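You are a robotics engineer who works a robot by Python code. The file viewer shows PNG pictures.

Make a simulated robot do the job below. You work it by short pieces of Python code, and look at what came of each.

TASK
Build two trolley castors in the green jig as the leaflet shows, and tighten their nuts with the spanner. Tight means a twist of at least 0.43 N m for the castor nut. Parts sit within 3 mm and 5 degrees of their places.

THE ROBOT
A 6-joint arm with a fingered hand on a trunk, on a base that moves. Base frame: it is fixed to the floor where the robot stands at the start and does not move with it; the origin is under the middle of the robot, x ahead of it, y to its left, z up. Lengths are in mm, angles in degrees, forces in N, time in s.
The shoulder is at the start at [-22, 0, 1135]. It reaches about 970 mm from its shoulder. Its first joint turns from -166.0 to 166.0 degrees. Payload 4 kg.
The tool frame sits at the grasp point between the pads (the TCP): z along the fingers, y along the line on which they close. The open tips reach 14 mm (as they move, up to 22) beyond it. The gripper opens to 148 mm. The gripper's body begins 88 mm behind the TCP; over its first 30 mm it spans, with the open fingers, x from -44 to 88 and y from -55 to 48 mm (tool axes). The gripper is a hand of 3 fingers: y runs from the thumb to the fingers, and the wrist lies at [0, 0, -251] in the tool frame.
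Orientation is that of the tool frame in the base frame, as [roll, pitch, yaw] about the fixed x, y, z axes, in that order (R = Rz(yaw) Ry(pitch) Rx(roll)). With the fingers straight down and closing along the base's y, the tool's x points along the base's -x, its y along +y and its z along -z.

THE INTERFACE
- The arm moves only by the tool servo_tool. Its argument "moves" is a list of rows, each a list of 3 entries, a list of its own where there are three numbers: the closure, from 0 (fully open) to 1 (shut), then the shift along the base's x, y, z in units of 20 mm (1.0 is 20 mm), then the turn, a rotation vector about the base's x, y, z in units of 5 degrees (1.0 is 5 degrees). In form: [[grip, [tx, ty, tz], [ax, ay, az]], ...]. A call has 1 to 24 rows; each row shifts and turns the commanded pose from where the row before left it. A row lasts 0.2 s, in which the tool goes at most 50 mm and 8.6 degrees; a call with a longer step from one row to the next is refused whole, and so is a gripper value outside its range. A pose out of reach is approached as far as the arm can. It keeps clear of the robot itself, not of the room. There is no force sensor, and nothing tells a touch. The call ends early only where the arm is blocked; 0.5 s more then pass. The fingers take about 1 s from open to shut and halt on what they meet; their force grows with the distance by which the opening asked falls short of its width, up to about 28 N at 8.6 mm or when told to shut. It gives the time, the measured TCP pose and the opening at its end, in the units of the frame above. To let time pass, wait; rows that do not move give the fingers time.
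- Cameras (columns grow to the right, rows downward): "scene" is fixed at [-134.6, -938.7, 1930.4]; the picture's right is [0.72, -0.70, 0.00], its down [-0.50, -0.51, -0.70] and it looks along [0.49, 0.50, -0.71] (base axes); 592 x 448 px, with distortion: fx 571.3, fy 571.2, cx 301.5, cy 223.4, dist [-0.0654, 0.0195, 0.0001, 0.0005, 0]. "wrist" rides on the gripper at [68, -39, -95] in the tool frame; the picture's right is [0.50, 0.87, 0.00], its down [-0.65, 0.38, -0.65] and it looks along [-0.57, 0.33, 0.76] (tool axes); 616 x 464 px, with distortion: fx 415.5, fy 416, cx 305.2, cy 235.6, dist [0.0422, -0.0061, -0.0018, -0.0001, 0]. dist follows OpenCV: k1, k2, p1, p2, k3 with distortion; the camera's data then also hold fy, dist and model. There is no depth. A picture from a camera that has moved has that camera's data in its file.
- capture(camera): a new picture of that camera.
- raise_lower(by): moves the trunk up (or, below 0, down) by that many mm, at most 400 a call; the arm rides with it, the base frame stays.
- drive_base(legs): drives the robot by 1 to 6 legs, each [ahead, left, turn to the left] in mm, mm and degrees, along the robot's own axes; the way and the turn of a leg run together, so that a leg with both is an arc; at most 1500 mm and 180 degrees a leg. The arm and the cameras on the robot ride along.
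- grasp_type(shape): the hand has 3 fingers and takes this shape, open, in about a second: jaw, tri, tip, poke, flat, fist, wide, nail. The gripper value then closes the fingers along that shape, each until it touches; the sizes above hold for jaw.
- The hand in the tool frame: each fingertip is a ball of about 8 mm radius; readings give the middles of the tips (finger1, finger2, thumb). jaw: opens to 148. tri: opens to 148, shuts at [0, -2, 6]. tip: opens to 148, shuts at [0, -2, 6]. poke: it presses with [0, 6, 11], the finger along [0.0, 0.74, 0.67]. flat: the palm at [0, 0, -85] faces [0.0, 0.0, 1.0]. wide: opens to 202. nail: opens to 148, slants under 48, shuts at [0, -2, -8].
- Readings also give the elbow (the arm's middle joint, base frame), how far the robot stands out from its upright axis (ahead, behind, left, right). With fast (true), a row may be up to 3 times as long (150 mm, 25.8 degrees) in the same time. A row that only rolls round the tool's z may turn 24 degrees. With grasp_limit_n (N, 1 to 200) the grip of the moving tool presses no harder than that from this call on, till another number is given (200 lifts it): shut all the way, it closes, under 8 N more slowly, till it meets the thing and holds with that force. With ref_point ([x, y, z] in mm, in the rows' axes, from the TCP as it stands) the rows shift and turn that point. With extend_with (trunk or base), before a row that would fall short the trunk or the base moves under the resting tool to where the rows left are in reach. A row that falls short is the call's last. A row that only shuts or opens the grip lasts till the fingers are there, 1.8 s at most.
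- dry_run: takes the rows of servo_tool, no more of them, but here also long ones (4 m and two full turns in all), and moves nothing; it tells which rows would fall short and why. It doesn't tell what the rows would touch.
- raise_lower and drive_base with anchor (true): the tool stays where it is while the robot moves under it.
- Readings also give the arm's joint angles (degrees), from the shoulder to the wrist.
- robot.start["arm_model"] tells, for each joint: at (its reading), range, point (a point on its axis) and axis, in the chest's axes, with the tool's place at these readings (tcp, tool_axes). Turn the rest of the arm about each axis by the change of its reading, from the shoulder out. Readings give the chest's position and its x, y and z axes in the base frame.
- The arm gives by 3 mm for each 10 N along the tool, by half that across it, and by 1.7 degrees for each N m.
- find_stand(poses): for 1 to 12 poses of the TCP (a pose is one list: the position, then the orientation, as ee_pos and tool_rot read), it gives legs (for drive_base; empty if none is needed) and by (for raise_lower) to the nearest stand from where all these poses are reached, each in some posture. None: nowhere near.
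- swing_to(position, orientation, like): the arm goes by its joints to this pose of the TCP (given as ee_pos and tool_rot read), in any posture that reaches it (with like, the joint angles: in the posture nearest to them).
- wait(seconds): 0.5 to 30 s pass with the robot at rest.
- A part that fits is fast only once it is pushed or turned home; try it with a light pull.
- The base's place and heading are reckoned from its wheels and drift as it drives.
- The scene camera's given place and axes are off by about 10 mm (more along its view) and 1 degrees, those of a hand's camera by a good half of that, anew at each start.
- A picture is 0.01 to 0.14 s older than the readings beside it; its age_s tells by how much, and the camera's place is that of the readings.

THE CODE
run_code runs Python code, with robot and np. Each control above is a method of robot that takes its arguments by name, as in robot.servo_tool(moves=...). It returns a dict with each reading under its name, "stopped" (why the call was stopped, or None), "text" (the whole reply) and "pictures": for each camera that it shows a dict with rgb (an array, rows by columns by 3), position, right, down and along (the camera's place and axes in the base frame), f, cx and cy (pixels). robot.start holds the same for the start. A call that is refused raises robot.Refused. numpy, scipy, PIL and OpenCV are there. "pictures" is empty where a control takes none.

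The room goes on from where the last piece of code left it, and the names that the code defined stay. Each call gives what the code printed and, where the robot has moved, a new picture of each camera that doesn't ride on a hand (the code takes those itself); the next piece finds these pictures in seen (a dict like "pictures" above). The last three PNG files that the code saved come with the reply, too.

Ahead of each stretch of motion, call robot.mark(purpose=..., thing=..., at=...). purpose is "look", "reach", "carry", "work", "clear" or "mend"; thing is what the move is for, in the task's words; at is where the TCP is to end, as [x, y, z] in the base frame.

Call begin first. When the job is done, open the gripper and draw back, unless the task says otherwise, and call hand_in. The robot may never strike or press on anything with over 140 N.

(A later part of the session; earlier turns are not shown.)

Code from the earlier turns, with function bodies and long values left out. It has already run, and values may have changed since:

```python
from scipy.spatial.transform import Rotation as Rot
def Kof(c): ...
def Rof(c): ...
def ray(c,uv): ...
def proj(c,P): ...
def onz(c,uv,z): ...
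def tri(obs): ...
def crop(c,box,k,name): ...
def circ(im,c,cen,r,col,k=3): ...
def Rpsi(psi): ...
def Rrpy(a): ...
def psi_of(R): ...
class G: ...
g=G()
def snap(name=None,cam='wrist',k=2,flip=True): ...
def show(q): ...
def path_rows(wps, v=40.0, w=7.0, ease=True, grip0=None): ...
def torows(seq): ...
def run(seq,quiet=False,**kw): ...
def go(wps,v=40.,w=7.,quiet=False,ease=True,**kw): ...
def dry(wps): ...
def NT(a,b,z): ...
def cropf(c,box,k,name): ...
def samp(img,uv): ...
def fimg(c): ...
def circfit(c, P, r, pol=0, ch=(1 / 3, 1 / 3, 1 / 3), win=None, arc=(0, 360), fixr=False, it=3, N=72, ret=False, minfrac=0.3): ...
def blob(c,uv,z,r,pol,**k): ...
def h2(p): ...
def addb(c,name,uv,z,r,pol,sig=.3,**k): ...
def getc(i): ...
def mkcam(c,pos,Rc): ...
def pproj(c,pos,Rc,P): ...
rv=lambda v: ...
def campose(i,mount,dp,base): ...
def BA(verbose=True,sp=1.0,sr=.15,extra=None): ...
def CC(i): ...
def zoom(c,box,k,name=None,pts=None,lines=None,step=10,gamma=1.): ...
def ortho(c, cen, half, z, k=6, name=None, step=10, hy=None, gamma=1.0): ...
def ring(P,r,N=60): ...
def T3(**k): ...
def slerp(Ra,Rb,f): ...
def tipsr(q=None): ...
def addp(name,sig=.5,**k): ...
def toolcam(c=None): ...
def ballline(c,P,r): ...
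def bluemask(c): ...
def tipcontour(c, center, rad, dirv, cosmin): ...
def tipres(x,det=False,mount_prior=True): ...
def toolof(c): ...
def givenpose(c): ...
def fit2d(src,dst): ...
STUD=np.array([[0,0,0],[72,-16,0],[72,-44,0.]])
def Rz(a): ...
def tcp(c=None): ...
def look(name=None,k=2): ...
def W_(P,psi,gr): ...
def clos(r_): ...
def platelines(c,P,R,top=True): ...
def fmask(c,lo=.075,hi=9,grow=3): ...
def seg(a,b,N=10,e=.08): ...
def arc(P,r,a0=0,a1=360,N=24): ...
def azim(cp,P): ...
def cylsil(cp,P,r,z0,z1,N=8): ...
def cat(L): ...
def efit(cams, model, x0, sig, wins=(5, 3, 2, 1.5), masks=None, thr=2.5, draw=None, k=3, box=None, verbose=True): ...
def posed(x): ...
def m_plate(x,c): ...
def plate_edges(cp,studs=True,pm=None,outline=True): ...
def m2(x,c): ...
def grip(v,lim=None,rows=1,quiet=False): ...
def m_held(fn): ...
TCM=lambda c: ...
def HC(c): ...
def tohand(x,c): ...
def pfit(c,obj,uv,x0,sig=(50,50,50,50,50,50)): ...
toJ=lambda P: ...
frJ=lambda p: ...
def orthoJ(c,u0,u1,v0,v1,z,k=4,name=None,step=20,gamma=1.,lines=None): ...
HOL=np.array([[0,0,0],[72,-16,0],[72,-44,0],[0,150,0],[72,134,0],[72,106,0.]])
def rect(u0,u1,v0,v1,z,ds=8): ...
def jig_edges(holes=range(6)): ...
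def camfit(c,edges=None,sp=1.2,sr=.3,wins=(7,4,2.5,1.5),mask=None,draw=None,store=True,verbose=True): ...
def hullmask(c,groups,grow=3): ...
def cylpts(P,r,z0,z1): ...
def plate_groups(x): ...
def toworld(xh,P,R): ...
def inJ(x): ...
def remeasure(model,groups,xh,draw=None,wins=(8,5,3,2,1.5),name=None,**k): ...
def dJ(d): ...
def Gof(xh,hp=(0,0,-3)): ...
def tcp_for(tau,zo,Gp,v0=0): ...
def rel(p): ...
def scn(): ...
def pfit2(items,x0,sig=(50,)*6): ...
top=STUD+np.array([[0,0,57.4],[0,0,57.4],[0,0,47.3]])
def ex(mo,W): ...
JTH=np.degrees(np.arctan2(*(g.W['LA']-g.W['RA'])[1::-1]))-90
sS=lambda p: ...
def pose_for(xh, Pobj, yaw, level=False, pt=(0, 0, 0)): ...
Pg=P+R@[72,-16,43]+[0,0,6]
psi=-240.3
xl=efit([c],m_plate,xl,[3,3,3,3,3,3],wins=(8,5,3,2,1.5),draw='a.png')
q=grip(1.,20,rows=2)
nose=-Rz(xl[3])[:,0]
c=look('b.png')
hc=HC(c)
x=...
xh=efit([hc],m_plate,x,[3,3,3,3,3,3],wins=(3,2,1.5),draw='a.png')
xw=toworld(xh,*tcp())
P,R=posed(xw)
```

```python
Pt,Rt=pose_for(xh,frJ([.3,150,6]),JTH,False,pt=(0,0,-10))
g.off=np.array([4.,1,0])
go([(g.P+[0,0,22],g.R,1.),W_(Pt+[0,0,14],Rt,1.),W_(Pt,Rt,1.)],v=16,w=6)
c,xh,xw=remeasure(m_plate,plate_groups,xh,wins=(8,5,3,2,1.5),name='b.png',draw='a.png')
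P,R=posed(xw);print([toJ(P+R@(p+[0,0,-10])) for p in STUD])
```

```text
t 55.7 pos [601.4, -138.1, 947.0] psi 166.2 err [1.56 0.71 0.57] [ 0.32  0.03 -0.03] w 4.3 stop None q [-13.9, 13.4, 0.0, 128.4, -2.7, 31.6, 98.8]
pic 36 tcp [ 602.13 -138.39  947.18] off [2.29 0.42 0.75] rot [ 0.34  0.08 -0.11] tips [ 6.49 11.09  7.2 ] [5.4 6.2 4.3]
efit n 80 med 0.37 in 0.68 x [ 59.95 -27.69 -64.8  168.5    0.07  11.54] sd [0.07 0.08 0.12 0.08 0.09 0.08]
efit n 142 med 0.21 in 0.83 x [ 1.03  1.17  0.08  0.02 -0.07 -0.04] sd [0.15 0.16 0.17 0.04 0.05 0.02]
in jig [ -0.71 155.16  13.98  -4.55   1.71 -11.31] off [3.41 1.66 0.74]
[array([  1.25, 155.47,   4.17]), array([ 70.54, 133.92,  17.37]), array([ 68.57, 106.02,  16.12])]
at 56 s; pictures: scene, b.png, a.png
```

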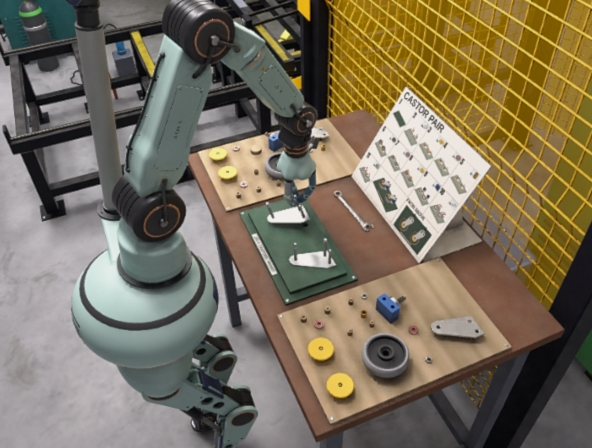

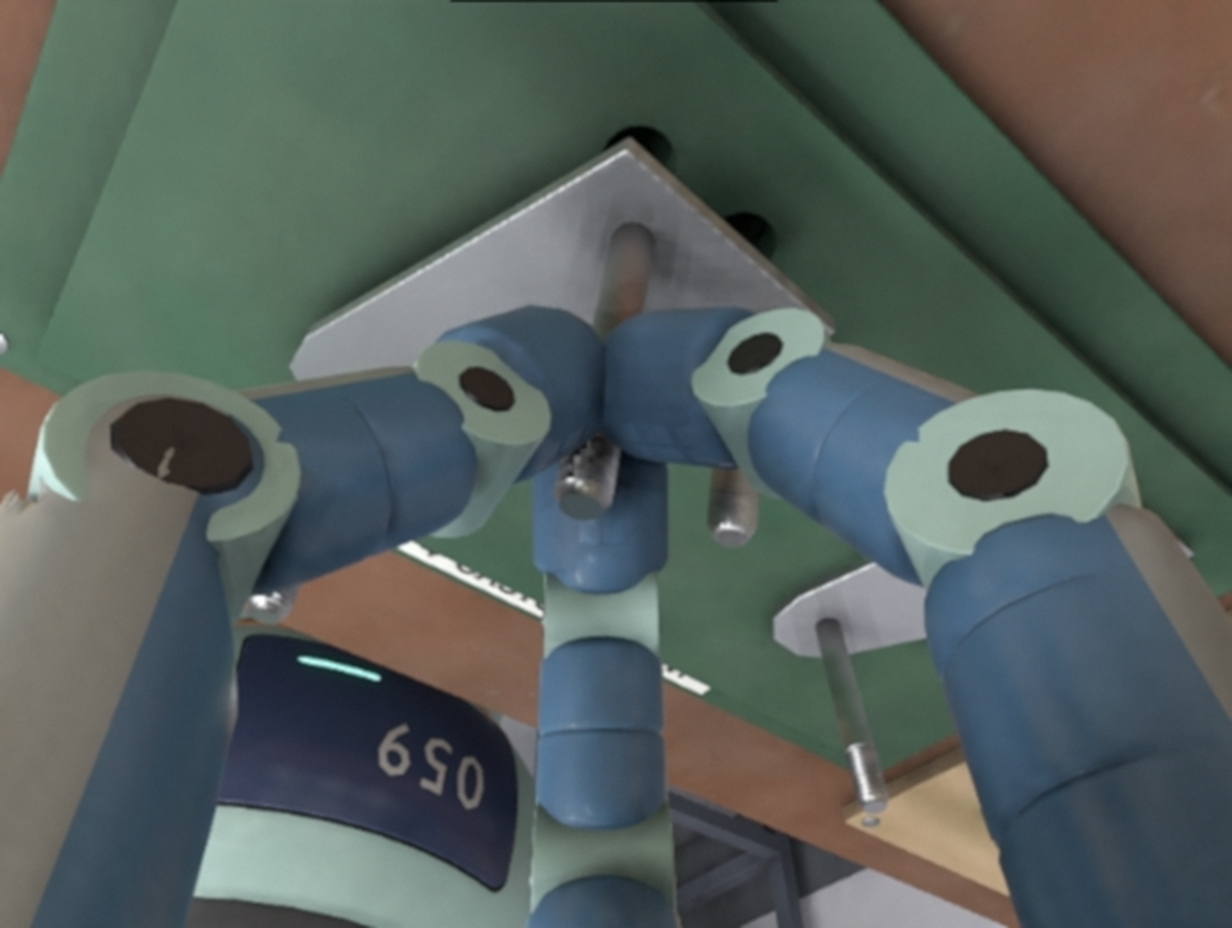

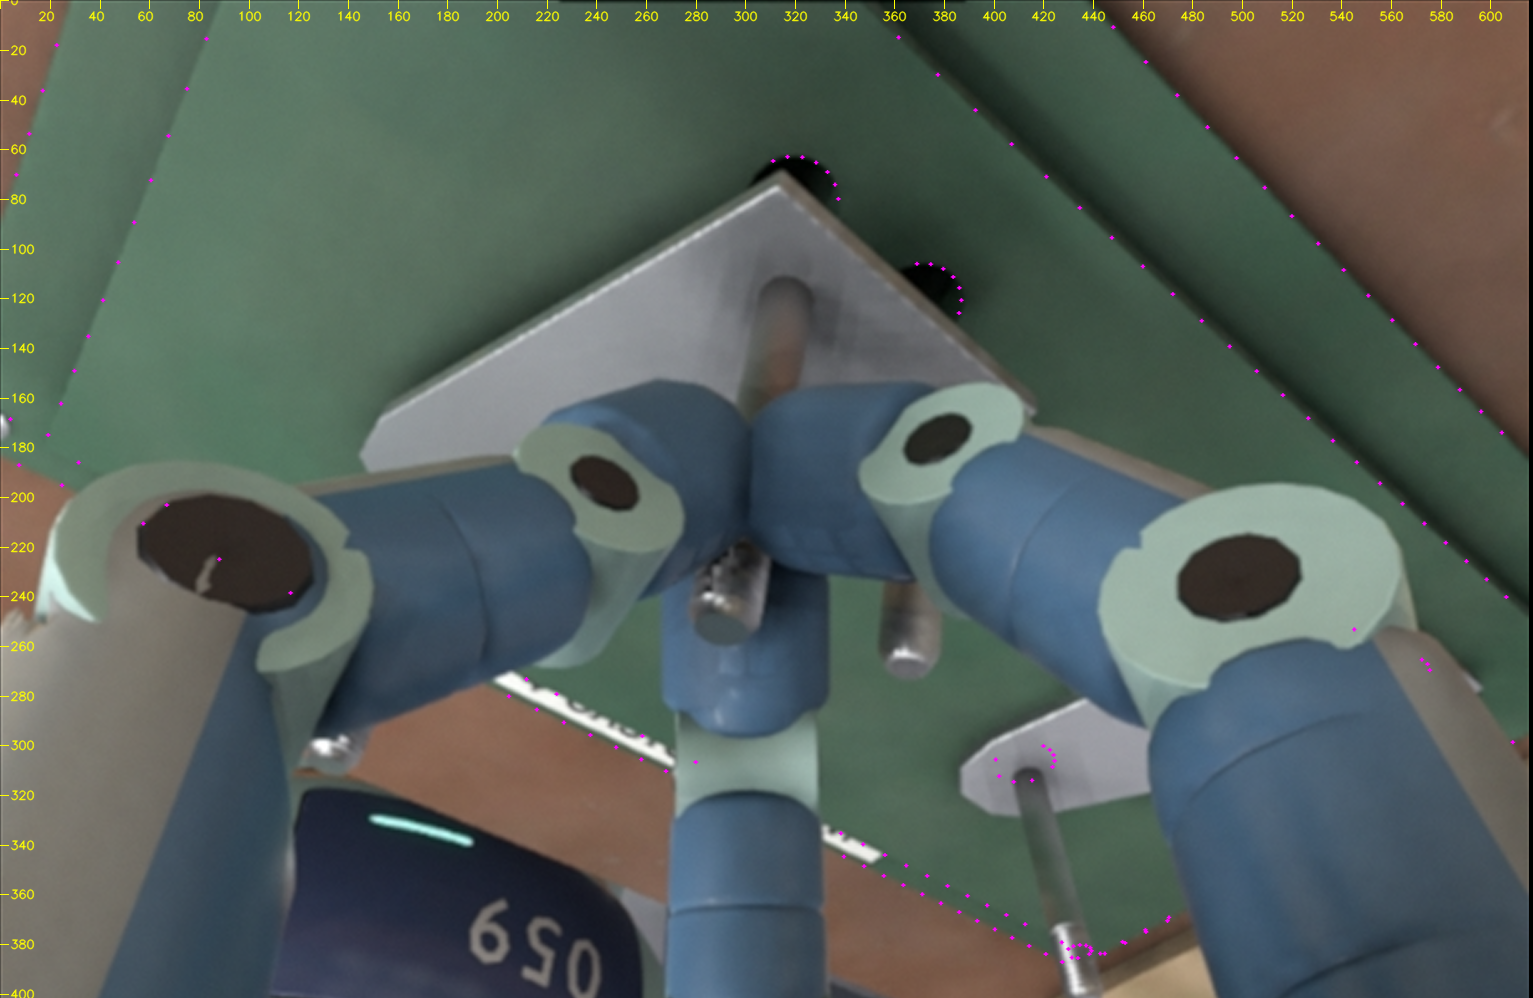

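```python
hc=HC(c)
x=pfit(hc,[[84,-4,0],[84,-56,0],top[1],top[2],top[0],[3.65,15.5,0]],[(313.3,74.5),(416,166),(291.5,252.5),(364.5,267.3),(132.5,307),(153.5,168)],xh)
xh=efit([hc],m_plate,x,[3,3,3,3,3,3],wins=(2.5,2,1.5),draw='a.png')
xw=toworld(xh,*tcp());print(inJ(xw));P,R=posed(xw);print([toJ(P+R@(p+[0,0,-10])) for p in STUD])
```

```text
pfit [ 58.98 -26.58 -65.68 169.33   1.26  13.94] res 0.5972839870320286
efit n 79 med 0.19 in 0.91 x [ 58.37 -27.04 -64.75 169.32   1.03  14.22] sd [0.06 0.08 0.11 0.07 0.13 0.09]
[  0.93 154.73  14.03  -3.72   1.09 -14.09]
[array([  3.36, 154.92,   4.33]), array([ 72.18, 134.43,  21.19]), array([ 70.6 , 106.49,  20.24])]
at 56 s; pictures: a.png
```

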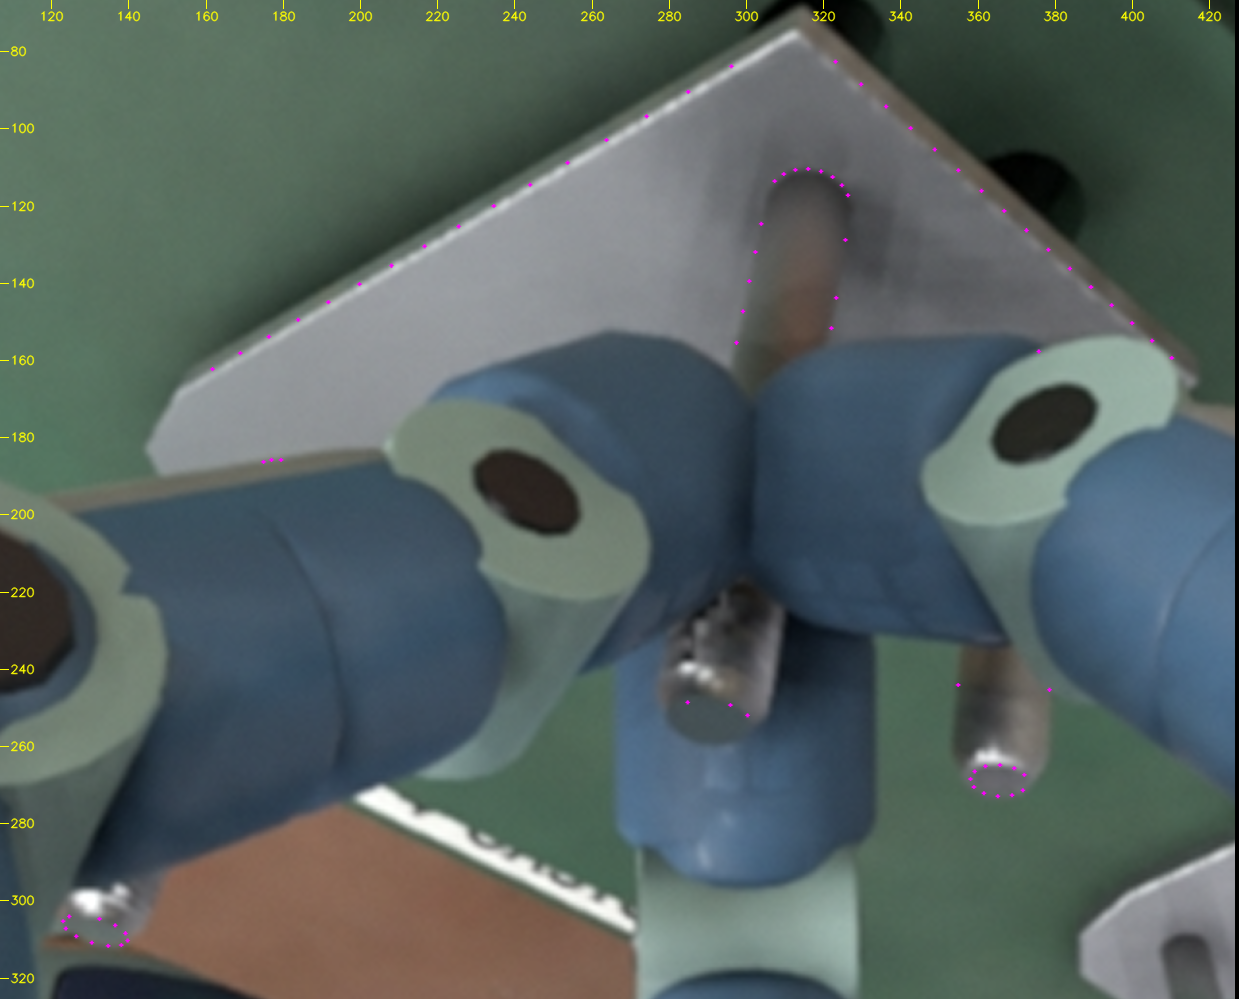

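```python
def platefit(c,xh0,draw=None):
    hc=HC(c);best=None
    for dt in(0,-1.5,1.5):
      for dy in (0,-1.5,1.5):
        P,R=posed(xh0);Gp=R.T@(np.array([0,0,-4.])-P);R2=rv([0,dt,0])@Rz(dy)@R;a=np.degrees(np.arctan2(R2[1,0],R2[0,0]))
        x0=np.r_[np.array([0,0,-4.])-R2@Gp,a,np.degrees(Rot.from_matrix(R2@Rz(a).T).as_rotvec())[:2]]
        x=efit([hc],m_plate,x0,[3]*6,wins=(5,3,2,1.5),verbose=False);sc=g.score
        if best is None or sc>best[0]: best=(sc,x)
    return efit([hc],m_plate,best[1],[3]*6,wins=(1.5,),draw=draw)
import inspect
_efit=efit
def efit(cams,model,x0,sig,**k):
    x=_efit(cams,model,x0,sig,**k)
    # score: edge strength along the model
    sc=0
    for c in cams:
        cc,P,T=model(x,c);pos=np.array(cc['position']);Rc=Rof(cc);uv=pproj(cc,pos,Rc,P);tv=pproj(cc,pos,Rc,P+.05*T)-uv;tv/=np.linalg.norm(tv,axis=1)[:,None]+1e-12;nv=np.c_[-tv[:,1],tv[:,0]]
        d=np.linalg.norm(samp(fimg(c),uv+.7*nv)-samp(fimg(c),uv-.7*nv),axis=1);sc+=np.sqrt(np.minimum(d,40)).sum()
    g.score=sc;return x
Pt,Rt=pose_for(xh,frJ([.4,150,3.5]),JTH,False,pt=(0,0,-10))
go([W_(Pt,Rt,1.)],v=3,w=2,ease=False)
def plate_state(draw='a.png'):
    global c,xh,xw
    c=look();xh=platefit(c,xh,draw);c=camfit(c,mask=hullmask(HC(c),plate_groups(xh)))
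    xw=toworld(xh,*tcp());print(inJ(xw),g.off);P,R=posed(xw);print([toJ(P+R@(p+[0,0,-10])) for p in STUD])
plate_state()
```

```text
t 56.6 pos [599.9, -140.1, 947.2] psi 169.1 err [ 2.52 -0.97  1.33] [ 0.31  0.04 -0.17] w 4.3 stop None q [-13.7, 13.2, 0.0, 128.8, -2.7, 31.3, 95.5]
pic 37 tcp [ 601.3  -138.48  946.71] off [3.92 0.66 0.84] rot [ 0.3   0.11 -0.21] tips [ 6.49 11.09  7.74] [5.4 6.2 5.5]
efit n 81 med 0.31 in 0.80 x [ 58.49 -25.94 -67.3  169.44   2.03  14.89] sd [0.06 0.09 0.11 0.08 0.11 0.09]
efit n 149 med 0.20 in 0.80 x [ 0.06  0.22  0.23 -0.03 -0.17  0.09] sd [0.14 0.15 0.15 0.04 0.05 0.02]
[ -0.82 148.52  10.89  -0.31   0.96 -14.98] [4.28 0.73 0.88]
[array([  1.76, 148.69,   1.24]), array([ 71.3 , 132.31,  19.55]), array([ 71.28, 104.32,  19.06])]
at 57 s; pictures: scene, a.png
```

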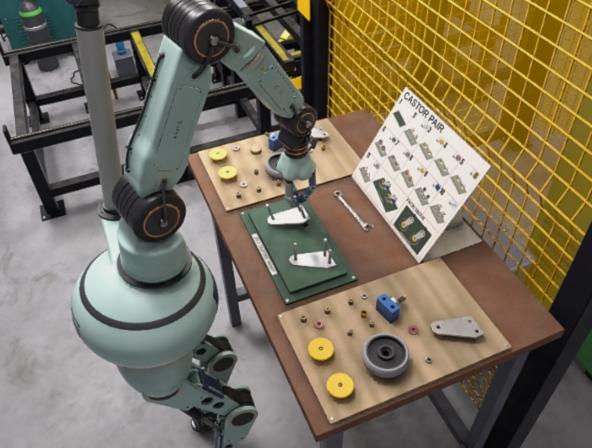

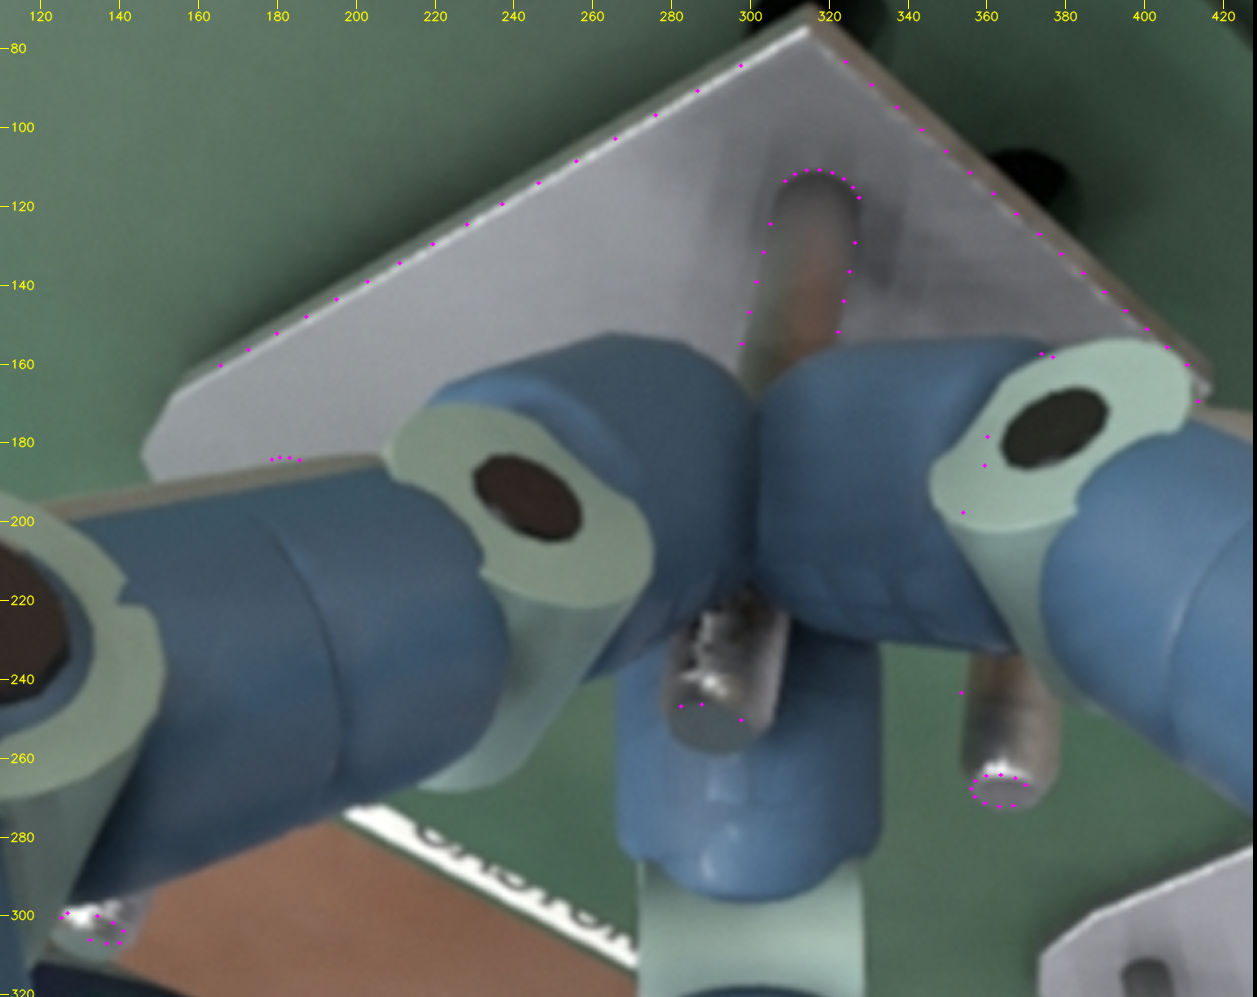

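```python
hc=HC(c)
x=pfit(hc,[[84,-4,0],[84,-56,0],top[1],top[2],top[0],[3.65,15.5,0]],[(314.5,74.5),(416.5,166),(291.3,252.5),(363.3,268),(132.5,307),(154,168)],[58.37,-27.04,-64.75,169.32,1.03,14.22])
xh=efit([hc],m_plate,x,[3,3,3,3,3,3],wins=(2,1.5))
xw=toworld(xh,*tcp());print(inJ(xw));P,R=posed(xw);print([toJ(P+R@(p+[0,0,-10])) for p in STUD])
```

```text
pfit [ 58.87 -26.43 -65.77 169.32   1.5   14.02] res 1.4589215399267914
efit n 85 med 0.20 in 0.84 x [ 58.4  -26.76 -64.83 169.27   1.43  14.07] sd [0.06 0.08 0.09 0.07 0.12 0.09]
[ -0.88 149.33  13.36  -0.58   1.4  -14.06]
[array([  1.55, 149.57,   3.67]), array([ 71.34, 132.87,  20.72]), array([ 71.23, 104.88,  19.98])]
at 57 s; pictures: none, as the robot has not moved
```

```python
go([(g.P+dJ([-.9,.7,-2]),g.R,1.),(g.P+dJ([-.7,.8,-6]),g.R,1.)],v=3,ease=False)
c=look();zoom(c,(110,55,430,330),4,'a.png')
```

```text
t 57.7 pos [600.1, -138.3, 940.1] psi 169.1 err [ 3.08 -0.17  0.23] [ 0.31  0.04 -0.17] w 4.7 stop None q [-13.7, 14.2, 0.0, 128.9, -2.8, 30.1, 95.7]
pic 38 tcp [ 602.02 -137.78  939.78] off [ 5.01  0.36 -0.09] rot [ 0.28 -0.07 -0.15] tips [ 7.16 10.63  7.  ] [4.4 5.8 4.1]
at 58 s; pictures: scene, a.png
```

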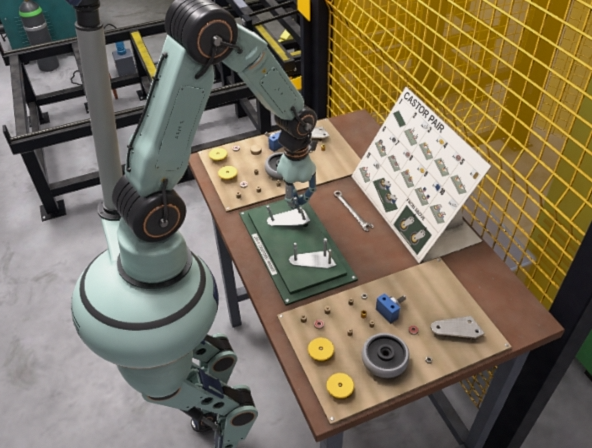

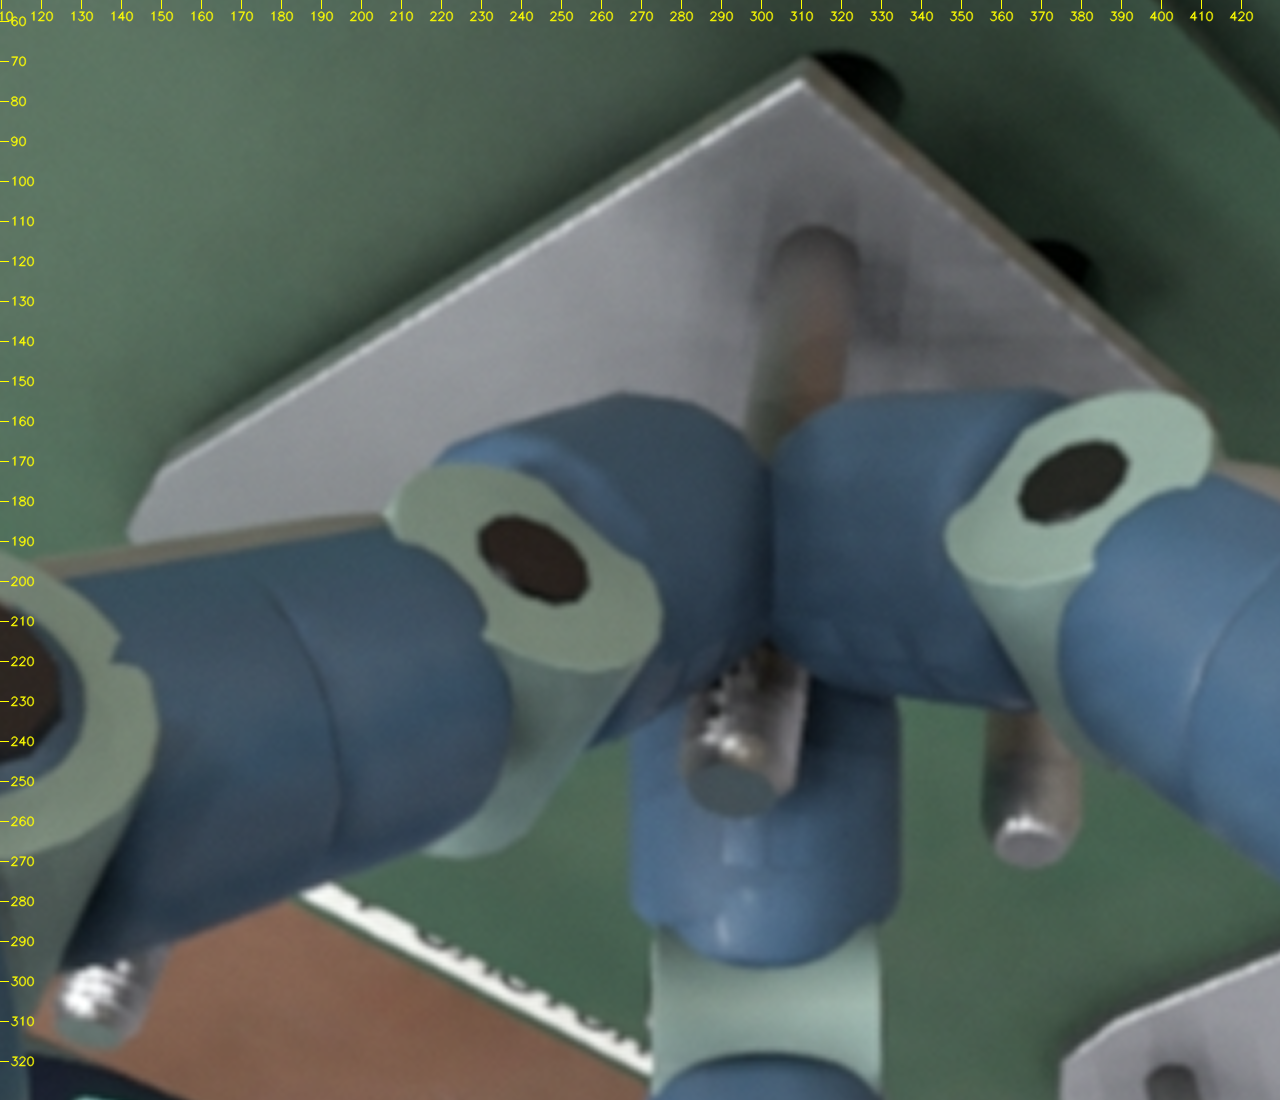

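```python
def plate_pts(uvs,draw=None):
    global c,xh,xw
    hc=HC(c);O=dict(c1=[84,-4,0],c2=[84,-56,0],L=top[1],R=top[2],A=top[0],nose=[3.65,15.5,0])
    x=pfit(hc,[O[k] for k in uvs],list(uvs.values()),xh)
    xh=efit([hc],m_plate,x,[3,3,3,3,3,3],wins=(2,1.5),draw=draw);c=camfit(c,mask=hullmask(hc,plate_groups(xh)))
    xw=toworld(xh,*tcp());print(inJ(xw),g.off);P,R=posed(xw);print([toJ(P+R@(p+[0,0,-10])) for p in STUD])
plate_pts(dict(c1=(310.3,74.5),L=(293.3,251.5),R=(366,267),A=(132.5,312.5),nose=(149.7,172)))
```

```text
pfit [ 59.95 -27.01 -63.57 169.77   0.33  12.72] res 0.710796982064096
efit n 77 med 0.19 in 0.83 x [ 59.62 -27.32 -63.08 169.78  -0.09  13.01] sd [0.06 0.08 0.1  0.07 0.12 0.09]
efit n 120 med 0.18 in 0.89 x [ 0.23 -0.57  0.34  0.02 -0.07 -0.06] sd [0.15 0.16 0.19 0.04 0.05 0.02]
[ -1.49 150.21   8.34  -0.42   2.71 -12.82] [ 5.33 -0.12  0.17]
[array([  0.72, 150.69,  -1.4 ]), array([ 70.99, 134.19,  13.79]), array([ 71.09, 106.23,  12.45])]
at 58 s; pictures: none, as the robot has not moved
```

```python
Gp=Gof(xh,(0,0,-4.5));P0=toJ(tcp()[0]);print(Gp,P0)
def tcpJ(tau,zo,v0,roll=0): return np.array([-6*np.sin(np.radians(tau)),v0,zo])+rv([roll,-tau,0])@Gp+[0,0,4.5]
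tg=[tcpJ(9,6.6,150.2,1.5),tcpJ(4.5,5.2,150.1,.3)];print(tg)
go([(rel(p),g.R,1.) for p in tg],v=4,ease=False)
c=look();zoom(c,(110,55,430,345),4,'a.png')
```

```text
[ 74.98 -14.16  43.7 ] [ 62.06 133.81  71.36]
[array([ 66.31, 134.75,  65.61]), array([ 70.85, 135.7 ,  59.07])]
t 59.0 pos [608.1, -140.5, 928.8] psi 169.1 err [ 2.21 -0.92  1.22] [ 0.31  0.04 -0.17] w 4.1 stop None q [-13.6, 16.6, 0.0, 127.7, -2.8, 29.1, 95.6]
pic 39 tcp [ 610.18 -140.25  927.79] off [ 4.29 -0.66  0.21] rot [ 0.22  0.07 -0.18] tips [ 7.16 10.79  7.03] [4.4 5.  4.3]
at 59 s; pictures: scene, a.png
```

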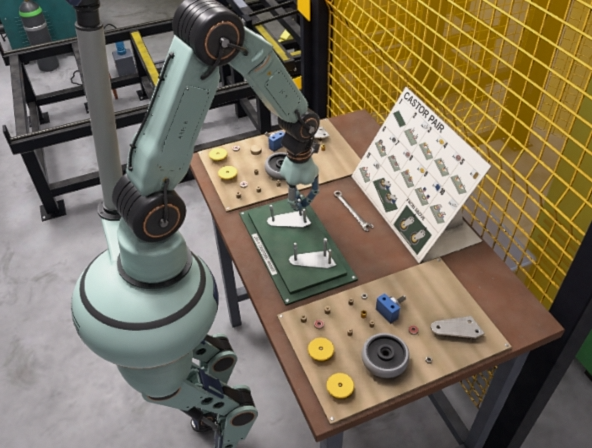

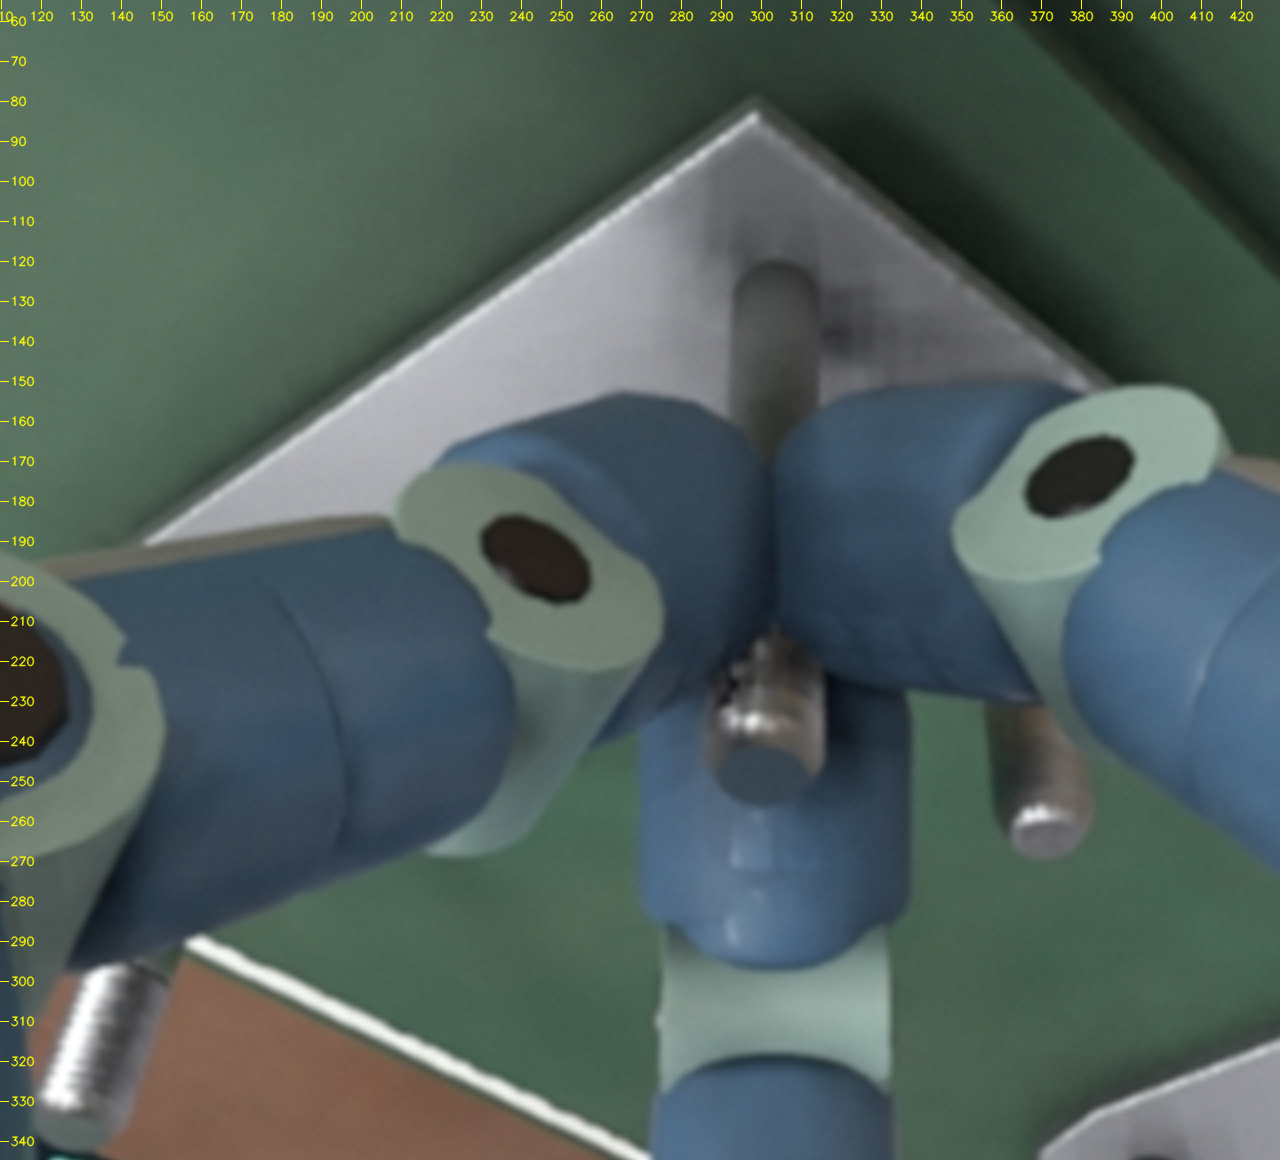

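```python
plate_pts(dict(c1=(299,82.7),L=(300.3,248.5),R=(370.7,264.7),A=(128.3,337.5)),draw='a.png')
```

```text
pfit [ 66.69 -26.96 -54.11 170.91  -1.37   5.15] res 0.5968337518002613
efit n 66 med 0.22 in 0.86 x [ 66.51 -27.71 -54.07 170.5   -2.07   5.42] sd [0.06 0.09 0.19 0.09 0.14 0.14]
efit n 101 med 0.26 in 0.81 x [ 0.24 -2.27  2.3   0.85  0.07 -0.03] sd [0.2  0.25 0.33 0.06 0.08 0.03]
[ -0.38 150.04   7.99   0.6    3.95  -4.45] [ 4.41 -1.59  2.26]
[array([  0.39, 150.73,  -1.95]), array([ 72.42, 135.52,   2.6 ]), array([ 72.86, 107.59,   0.7 ])]
at 59 s; pictures: a.png
```

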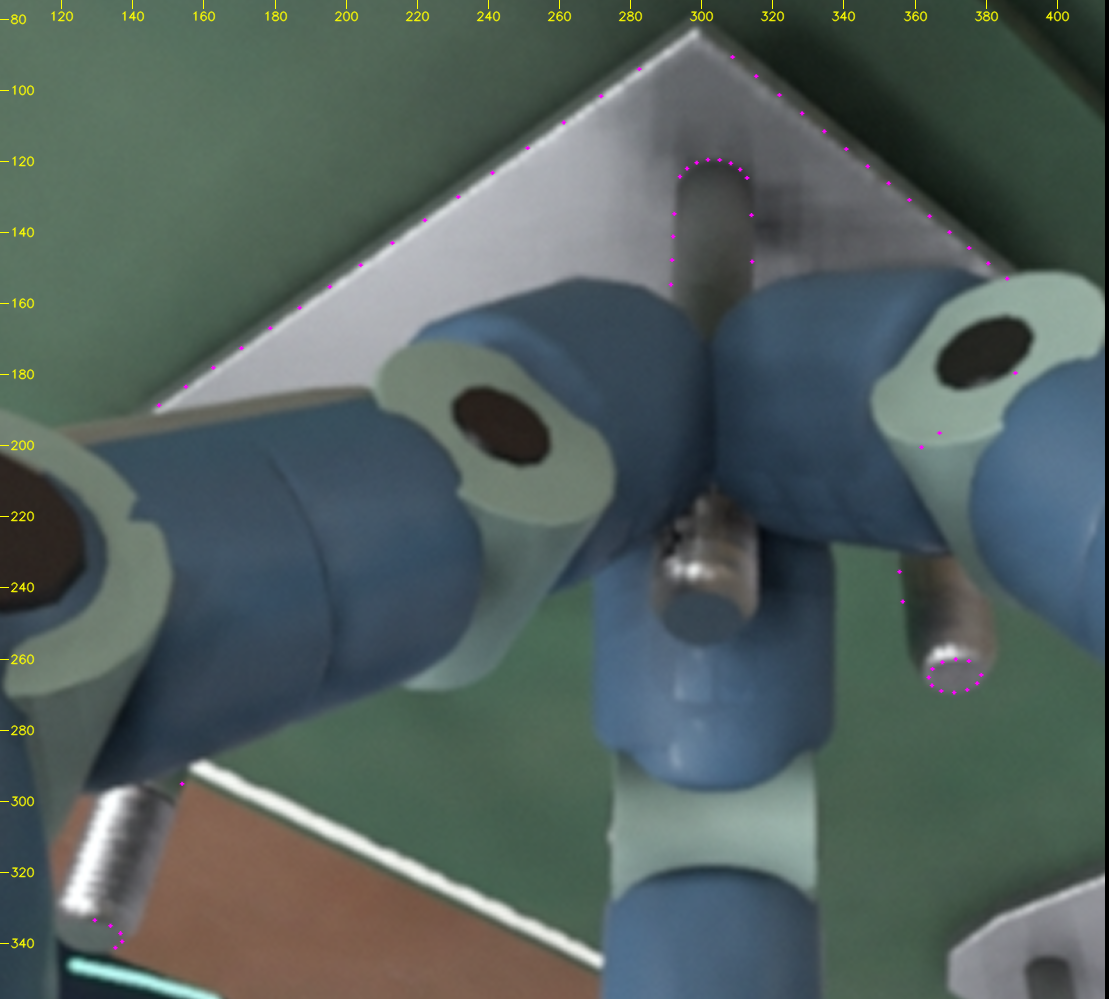

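```python
g.plates={'R':np.array([.26,.32,4.3,-.34,0,0])}
def jig_edges2(cp,holes=()):
    Lz=[]
    top_=rect(-50,100,-85,215,0);base=rect(-70,120,-105,235,-12)
    Lz+=top_+base
    for i in holes: Lz.append(arc(HOL[i],7.45,N=20))
    for u_ in(-62,112):
        for v_ in(-97,227): Lz.append(arc([u_,v_,-11.7],4,N=12))
    P,T=cat(Lz)
    # drop low points hidden by the top block
    f=((0-P[:,2])/(cp[2]-P[:,2]))[:,None];Q=P+f*(cp-P)
    hid=(P[:,2]<-1)&(Q[:,0]>-51)&(Q[:,0]<101)&(Q[:,1]>-86)&(Q[:,1]<216)
    # front top edge beside the white label is unreliable when seen from behind
    lab=(abs(P[:,0]+50)<.1)&(P[:,2]>-1)&(cp[0]>-50)&(P[:,1]>-30)&(P[:,1]<150)
    return P,T,~(hid|lab)
def scene_edges(cp):
    P,T,ok=jig_edges2(cp,g.holes);P=P.copy();P[~ok]=cp+[0,0,500];Ls=[(P,T)]
    for x in g.plates.values():
        Po,Ro=posed(x);p,T=plate_edges(Ro.T@(cp-Po));Ls.append((Po+p@Ro.T,T@Ro.T))
    return cat(Ls)
g.holes=[];g.scene=scene_edges
c=camfit(c,mask=hullmask(HC(c),plate_groups(xh)),sr=.15,sp=.8,wins=(4,2.5,1.5),draw='a.png')
xw=toworld(xh,*tcp());print(inJ(xw),g.off);P,R=posed(xw);print([toJ(P+R@(p+[0,0,-10])) for p in STUD])
```

```text
efit n 141 med 0.25 in 0.84 x [0.14 0.44 0.49 0.1  0.   0.02] sd [0.14 0.18 0.21 0.04 0.05 0.03]
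[ -0.6  150.74   5.79   0.73   3.28  -4.78] [ 4.44 -0.1   0.66]
[array([  0.24, 151.31,  -4.16]), array([ 72.25, 136.25,   1.  ]), array([ 72.74, 108.3 ,  -0.57])]
at 59 s; pictures: a.png
```

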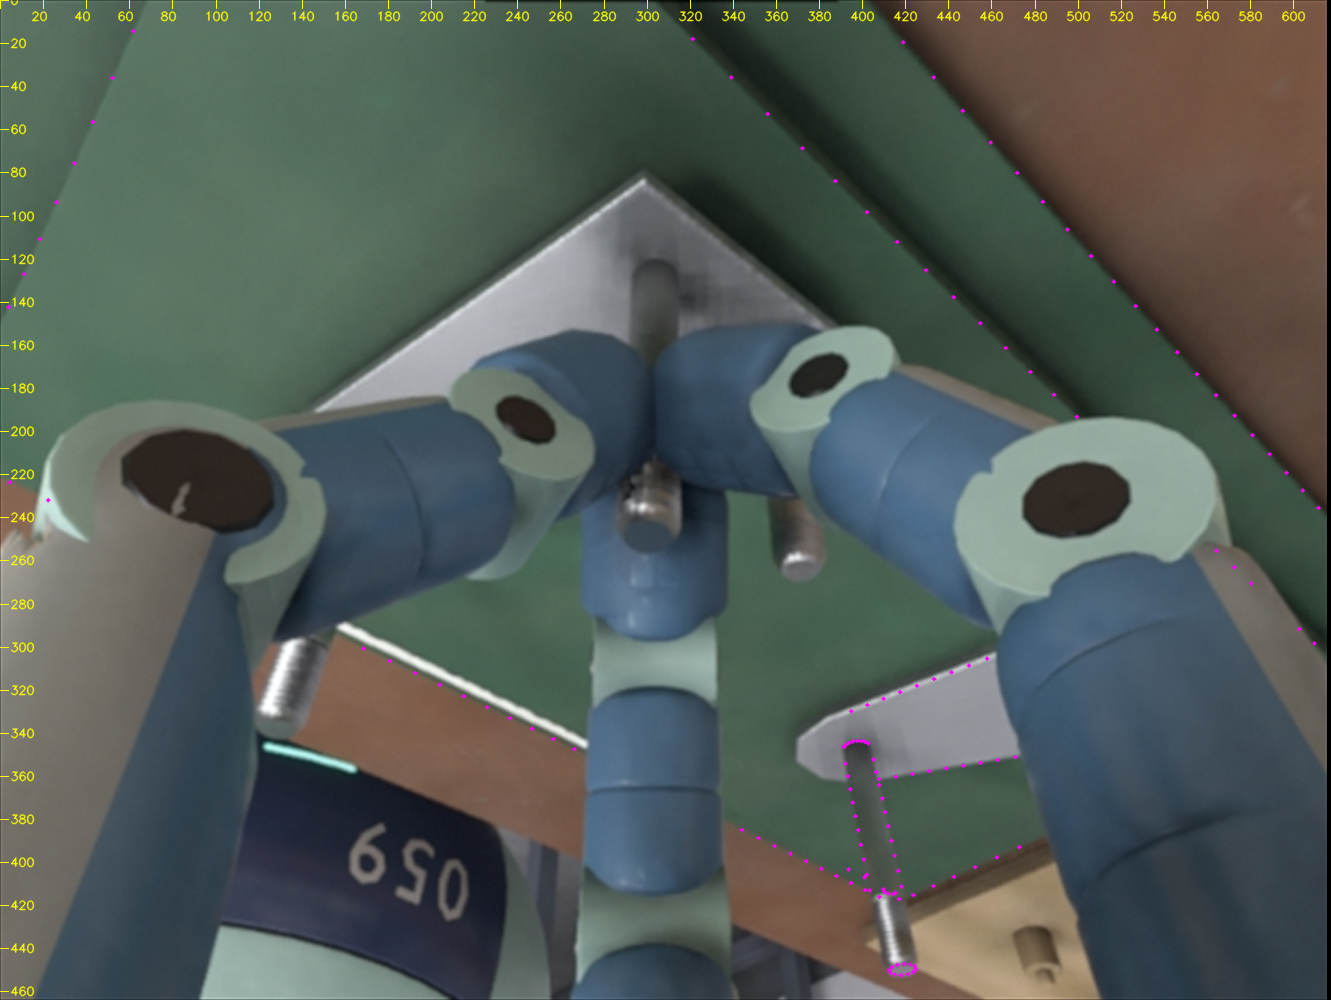

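```python
go([(g.P+dJ([0,-2,0]),g.R,1.),(g.P+dJ([2,-1.6,-4]),g.R,1.)],v=2.5,ease=False)
c=look();zoom(c,(110,55,430,355),4,'a.png')
```

```text
t 60.1 pos [610.8, -141.5, 924.7] psi 169.1 err [3.63 0.3  1.12] [ 0.33  0.14 -0.17] w 3.8 stop None q [-13.3, 17.4, 0.0, 127.2, -2.8, 28.8, 95.3]
pic 40 tcp [ 611.23 -142.31  924.61] off [ 4.07 -0.5   1.04] rot [ 0.22  0.09 -0.22] tips [ 7.16 10.38  7.71] [4.4 5.7 5. ]
at 60 s; pictures: scene, a.png
```

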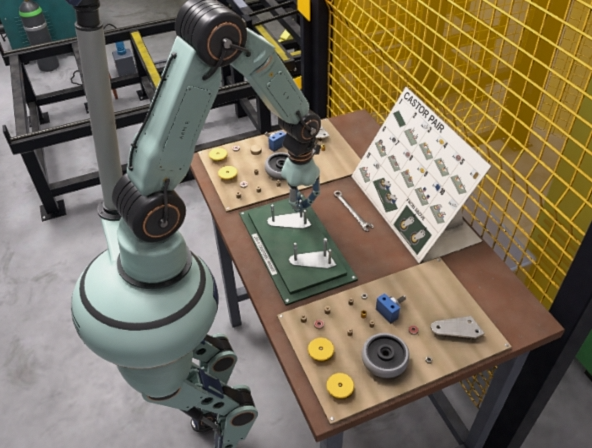

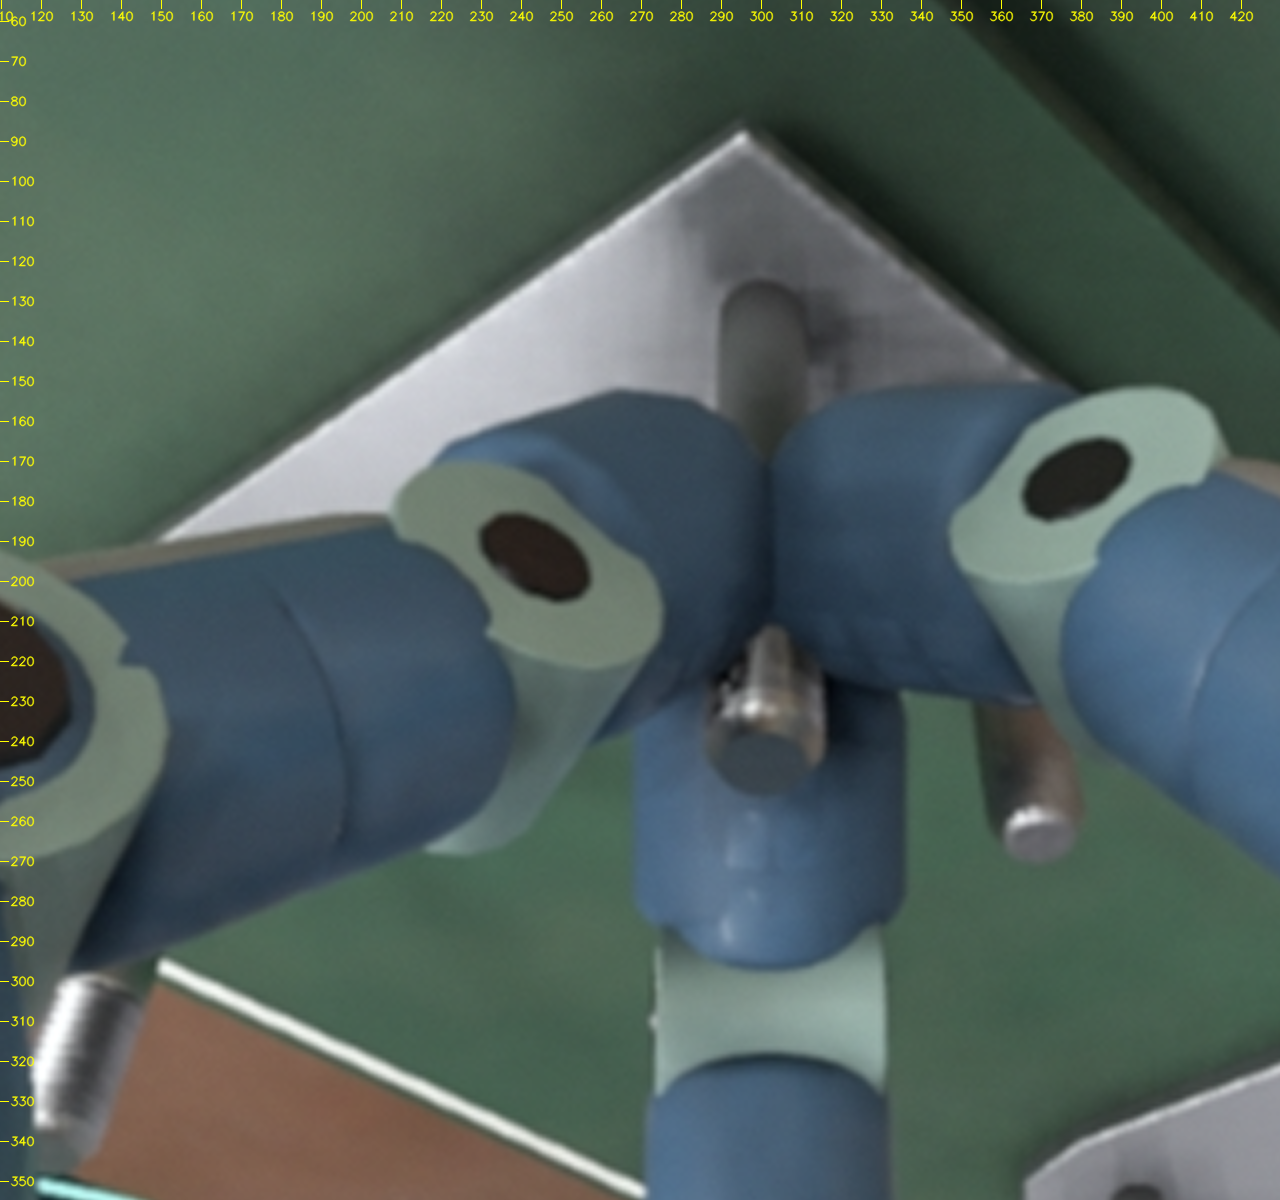

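```python
_camfit=camfit
def camfit(c,**k):
    k.setdefault('sr',.15);k.setdefault('sp',.8);k.setdefault('wins',(5,3,2,1.5));return _camfit(c,**k)
plate_pts(dict(c1=(295.7,87.3),L=(300.3,245.5),R=(368.7,265.3),A=(123.5,344.5)))
P,R=posed(xw);hd=np.array([toJ(P+R@(p+[0,0,-10])) for p in STUD])
if (hd[:,2]<-1).all():
    robot.mark(purpose='clear',thing='left fork plate',at=[float(v) for v in tcp()[0]])
    grip(clos(34));xg=np.r_[frJ([0,150,4.3]),JTH,0,0]
    c=look('b.png');c=camfit(c,mask=hullmask(c,plate_groups(xg),6))
    xw=efit([c],m_plate,xg,[3,3,3,3,3,3],wins=(8,5,3,2,1.5),draw='a.png');print(inJ(xw),g.off)
```

```text
pfit [ 69.27 -27.41 -51.12 170.51  -1.05   2.07] res 1.2654481735868899
efit n 68 med 0.19 in 0.82 x [ 68.66 -28.95 -50.52 169.38  -1.59   1.96] sd [0.06 0.11 0.13 0.1  0.13 0.08]
efit n 122 med 0.18 in 0.89 x [ 0.99  0.41  0.1   0.13 -0.1   0.01] sd [0.13 0.17 0.21 0.04 0.05 0.03]
[ -0.21 150.53   5.59  -0.21   2.25  -1.53] [5.21 0.1  0.97]
[array([  0.06, 150.92,  -4.4 ]), array([ 71.99, 134.67,  -3.11]), array([ 71.91, 106.69,  -4.21])]
t 61.6 pos [610.6, -141.1, 924.3] psi 169.1 err [3.43 0.7  0.72] [ 0.31  0.04 -0.17] w 51.5 stop None q [-13.4, 17.4, 0.0, 127.3, -2.8, 28.6, 95.4]
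pic 41 tcp [ 611.   -141.97  924.08] off [ 3.84 -0.17  0.5 ] rot [ 0.2   0.05 -0.19] tips [34.47 33.56 33.9 ] [6.1 6.6 5.6]
efit n 190 med 0.19 in 0.84 x [ 1.07  0.39  0.08  0.16 -0.04  0.01] sd [0.1  0.14 0.14 0.03 0.04 0.02]
efit n 158 med 0.20 in 0.92 x [ 550.19 -100.64  873.23  -21.56    0.19   -0.15] sd [0.05 0.03 0.07 0.03 0.05 0.04]
[ -0.22 149.79   4.56  -0.15   0.23  -0.07] [4.97 0.47 0.48]
at 62 s; pictures: scene, b.png, a.png
```

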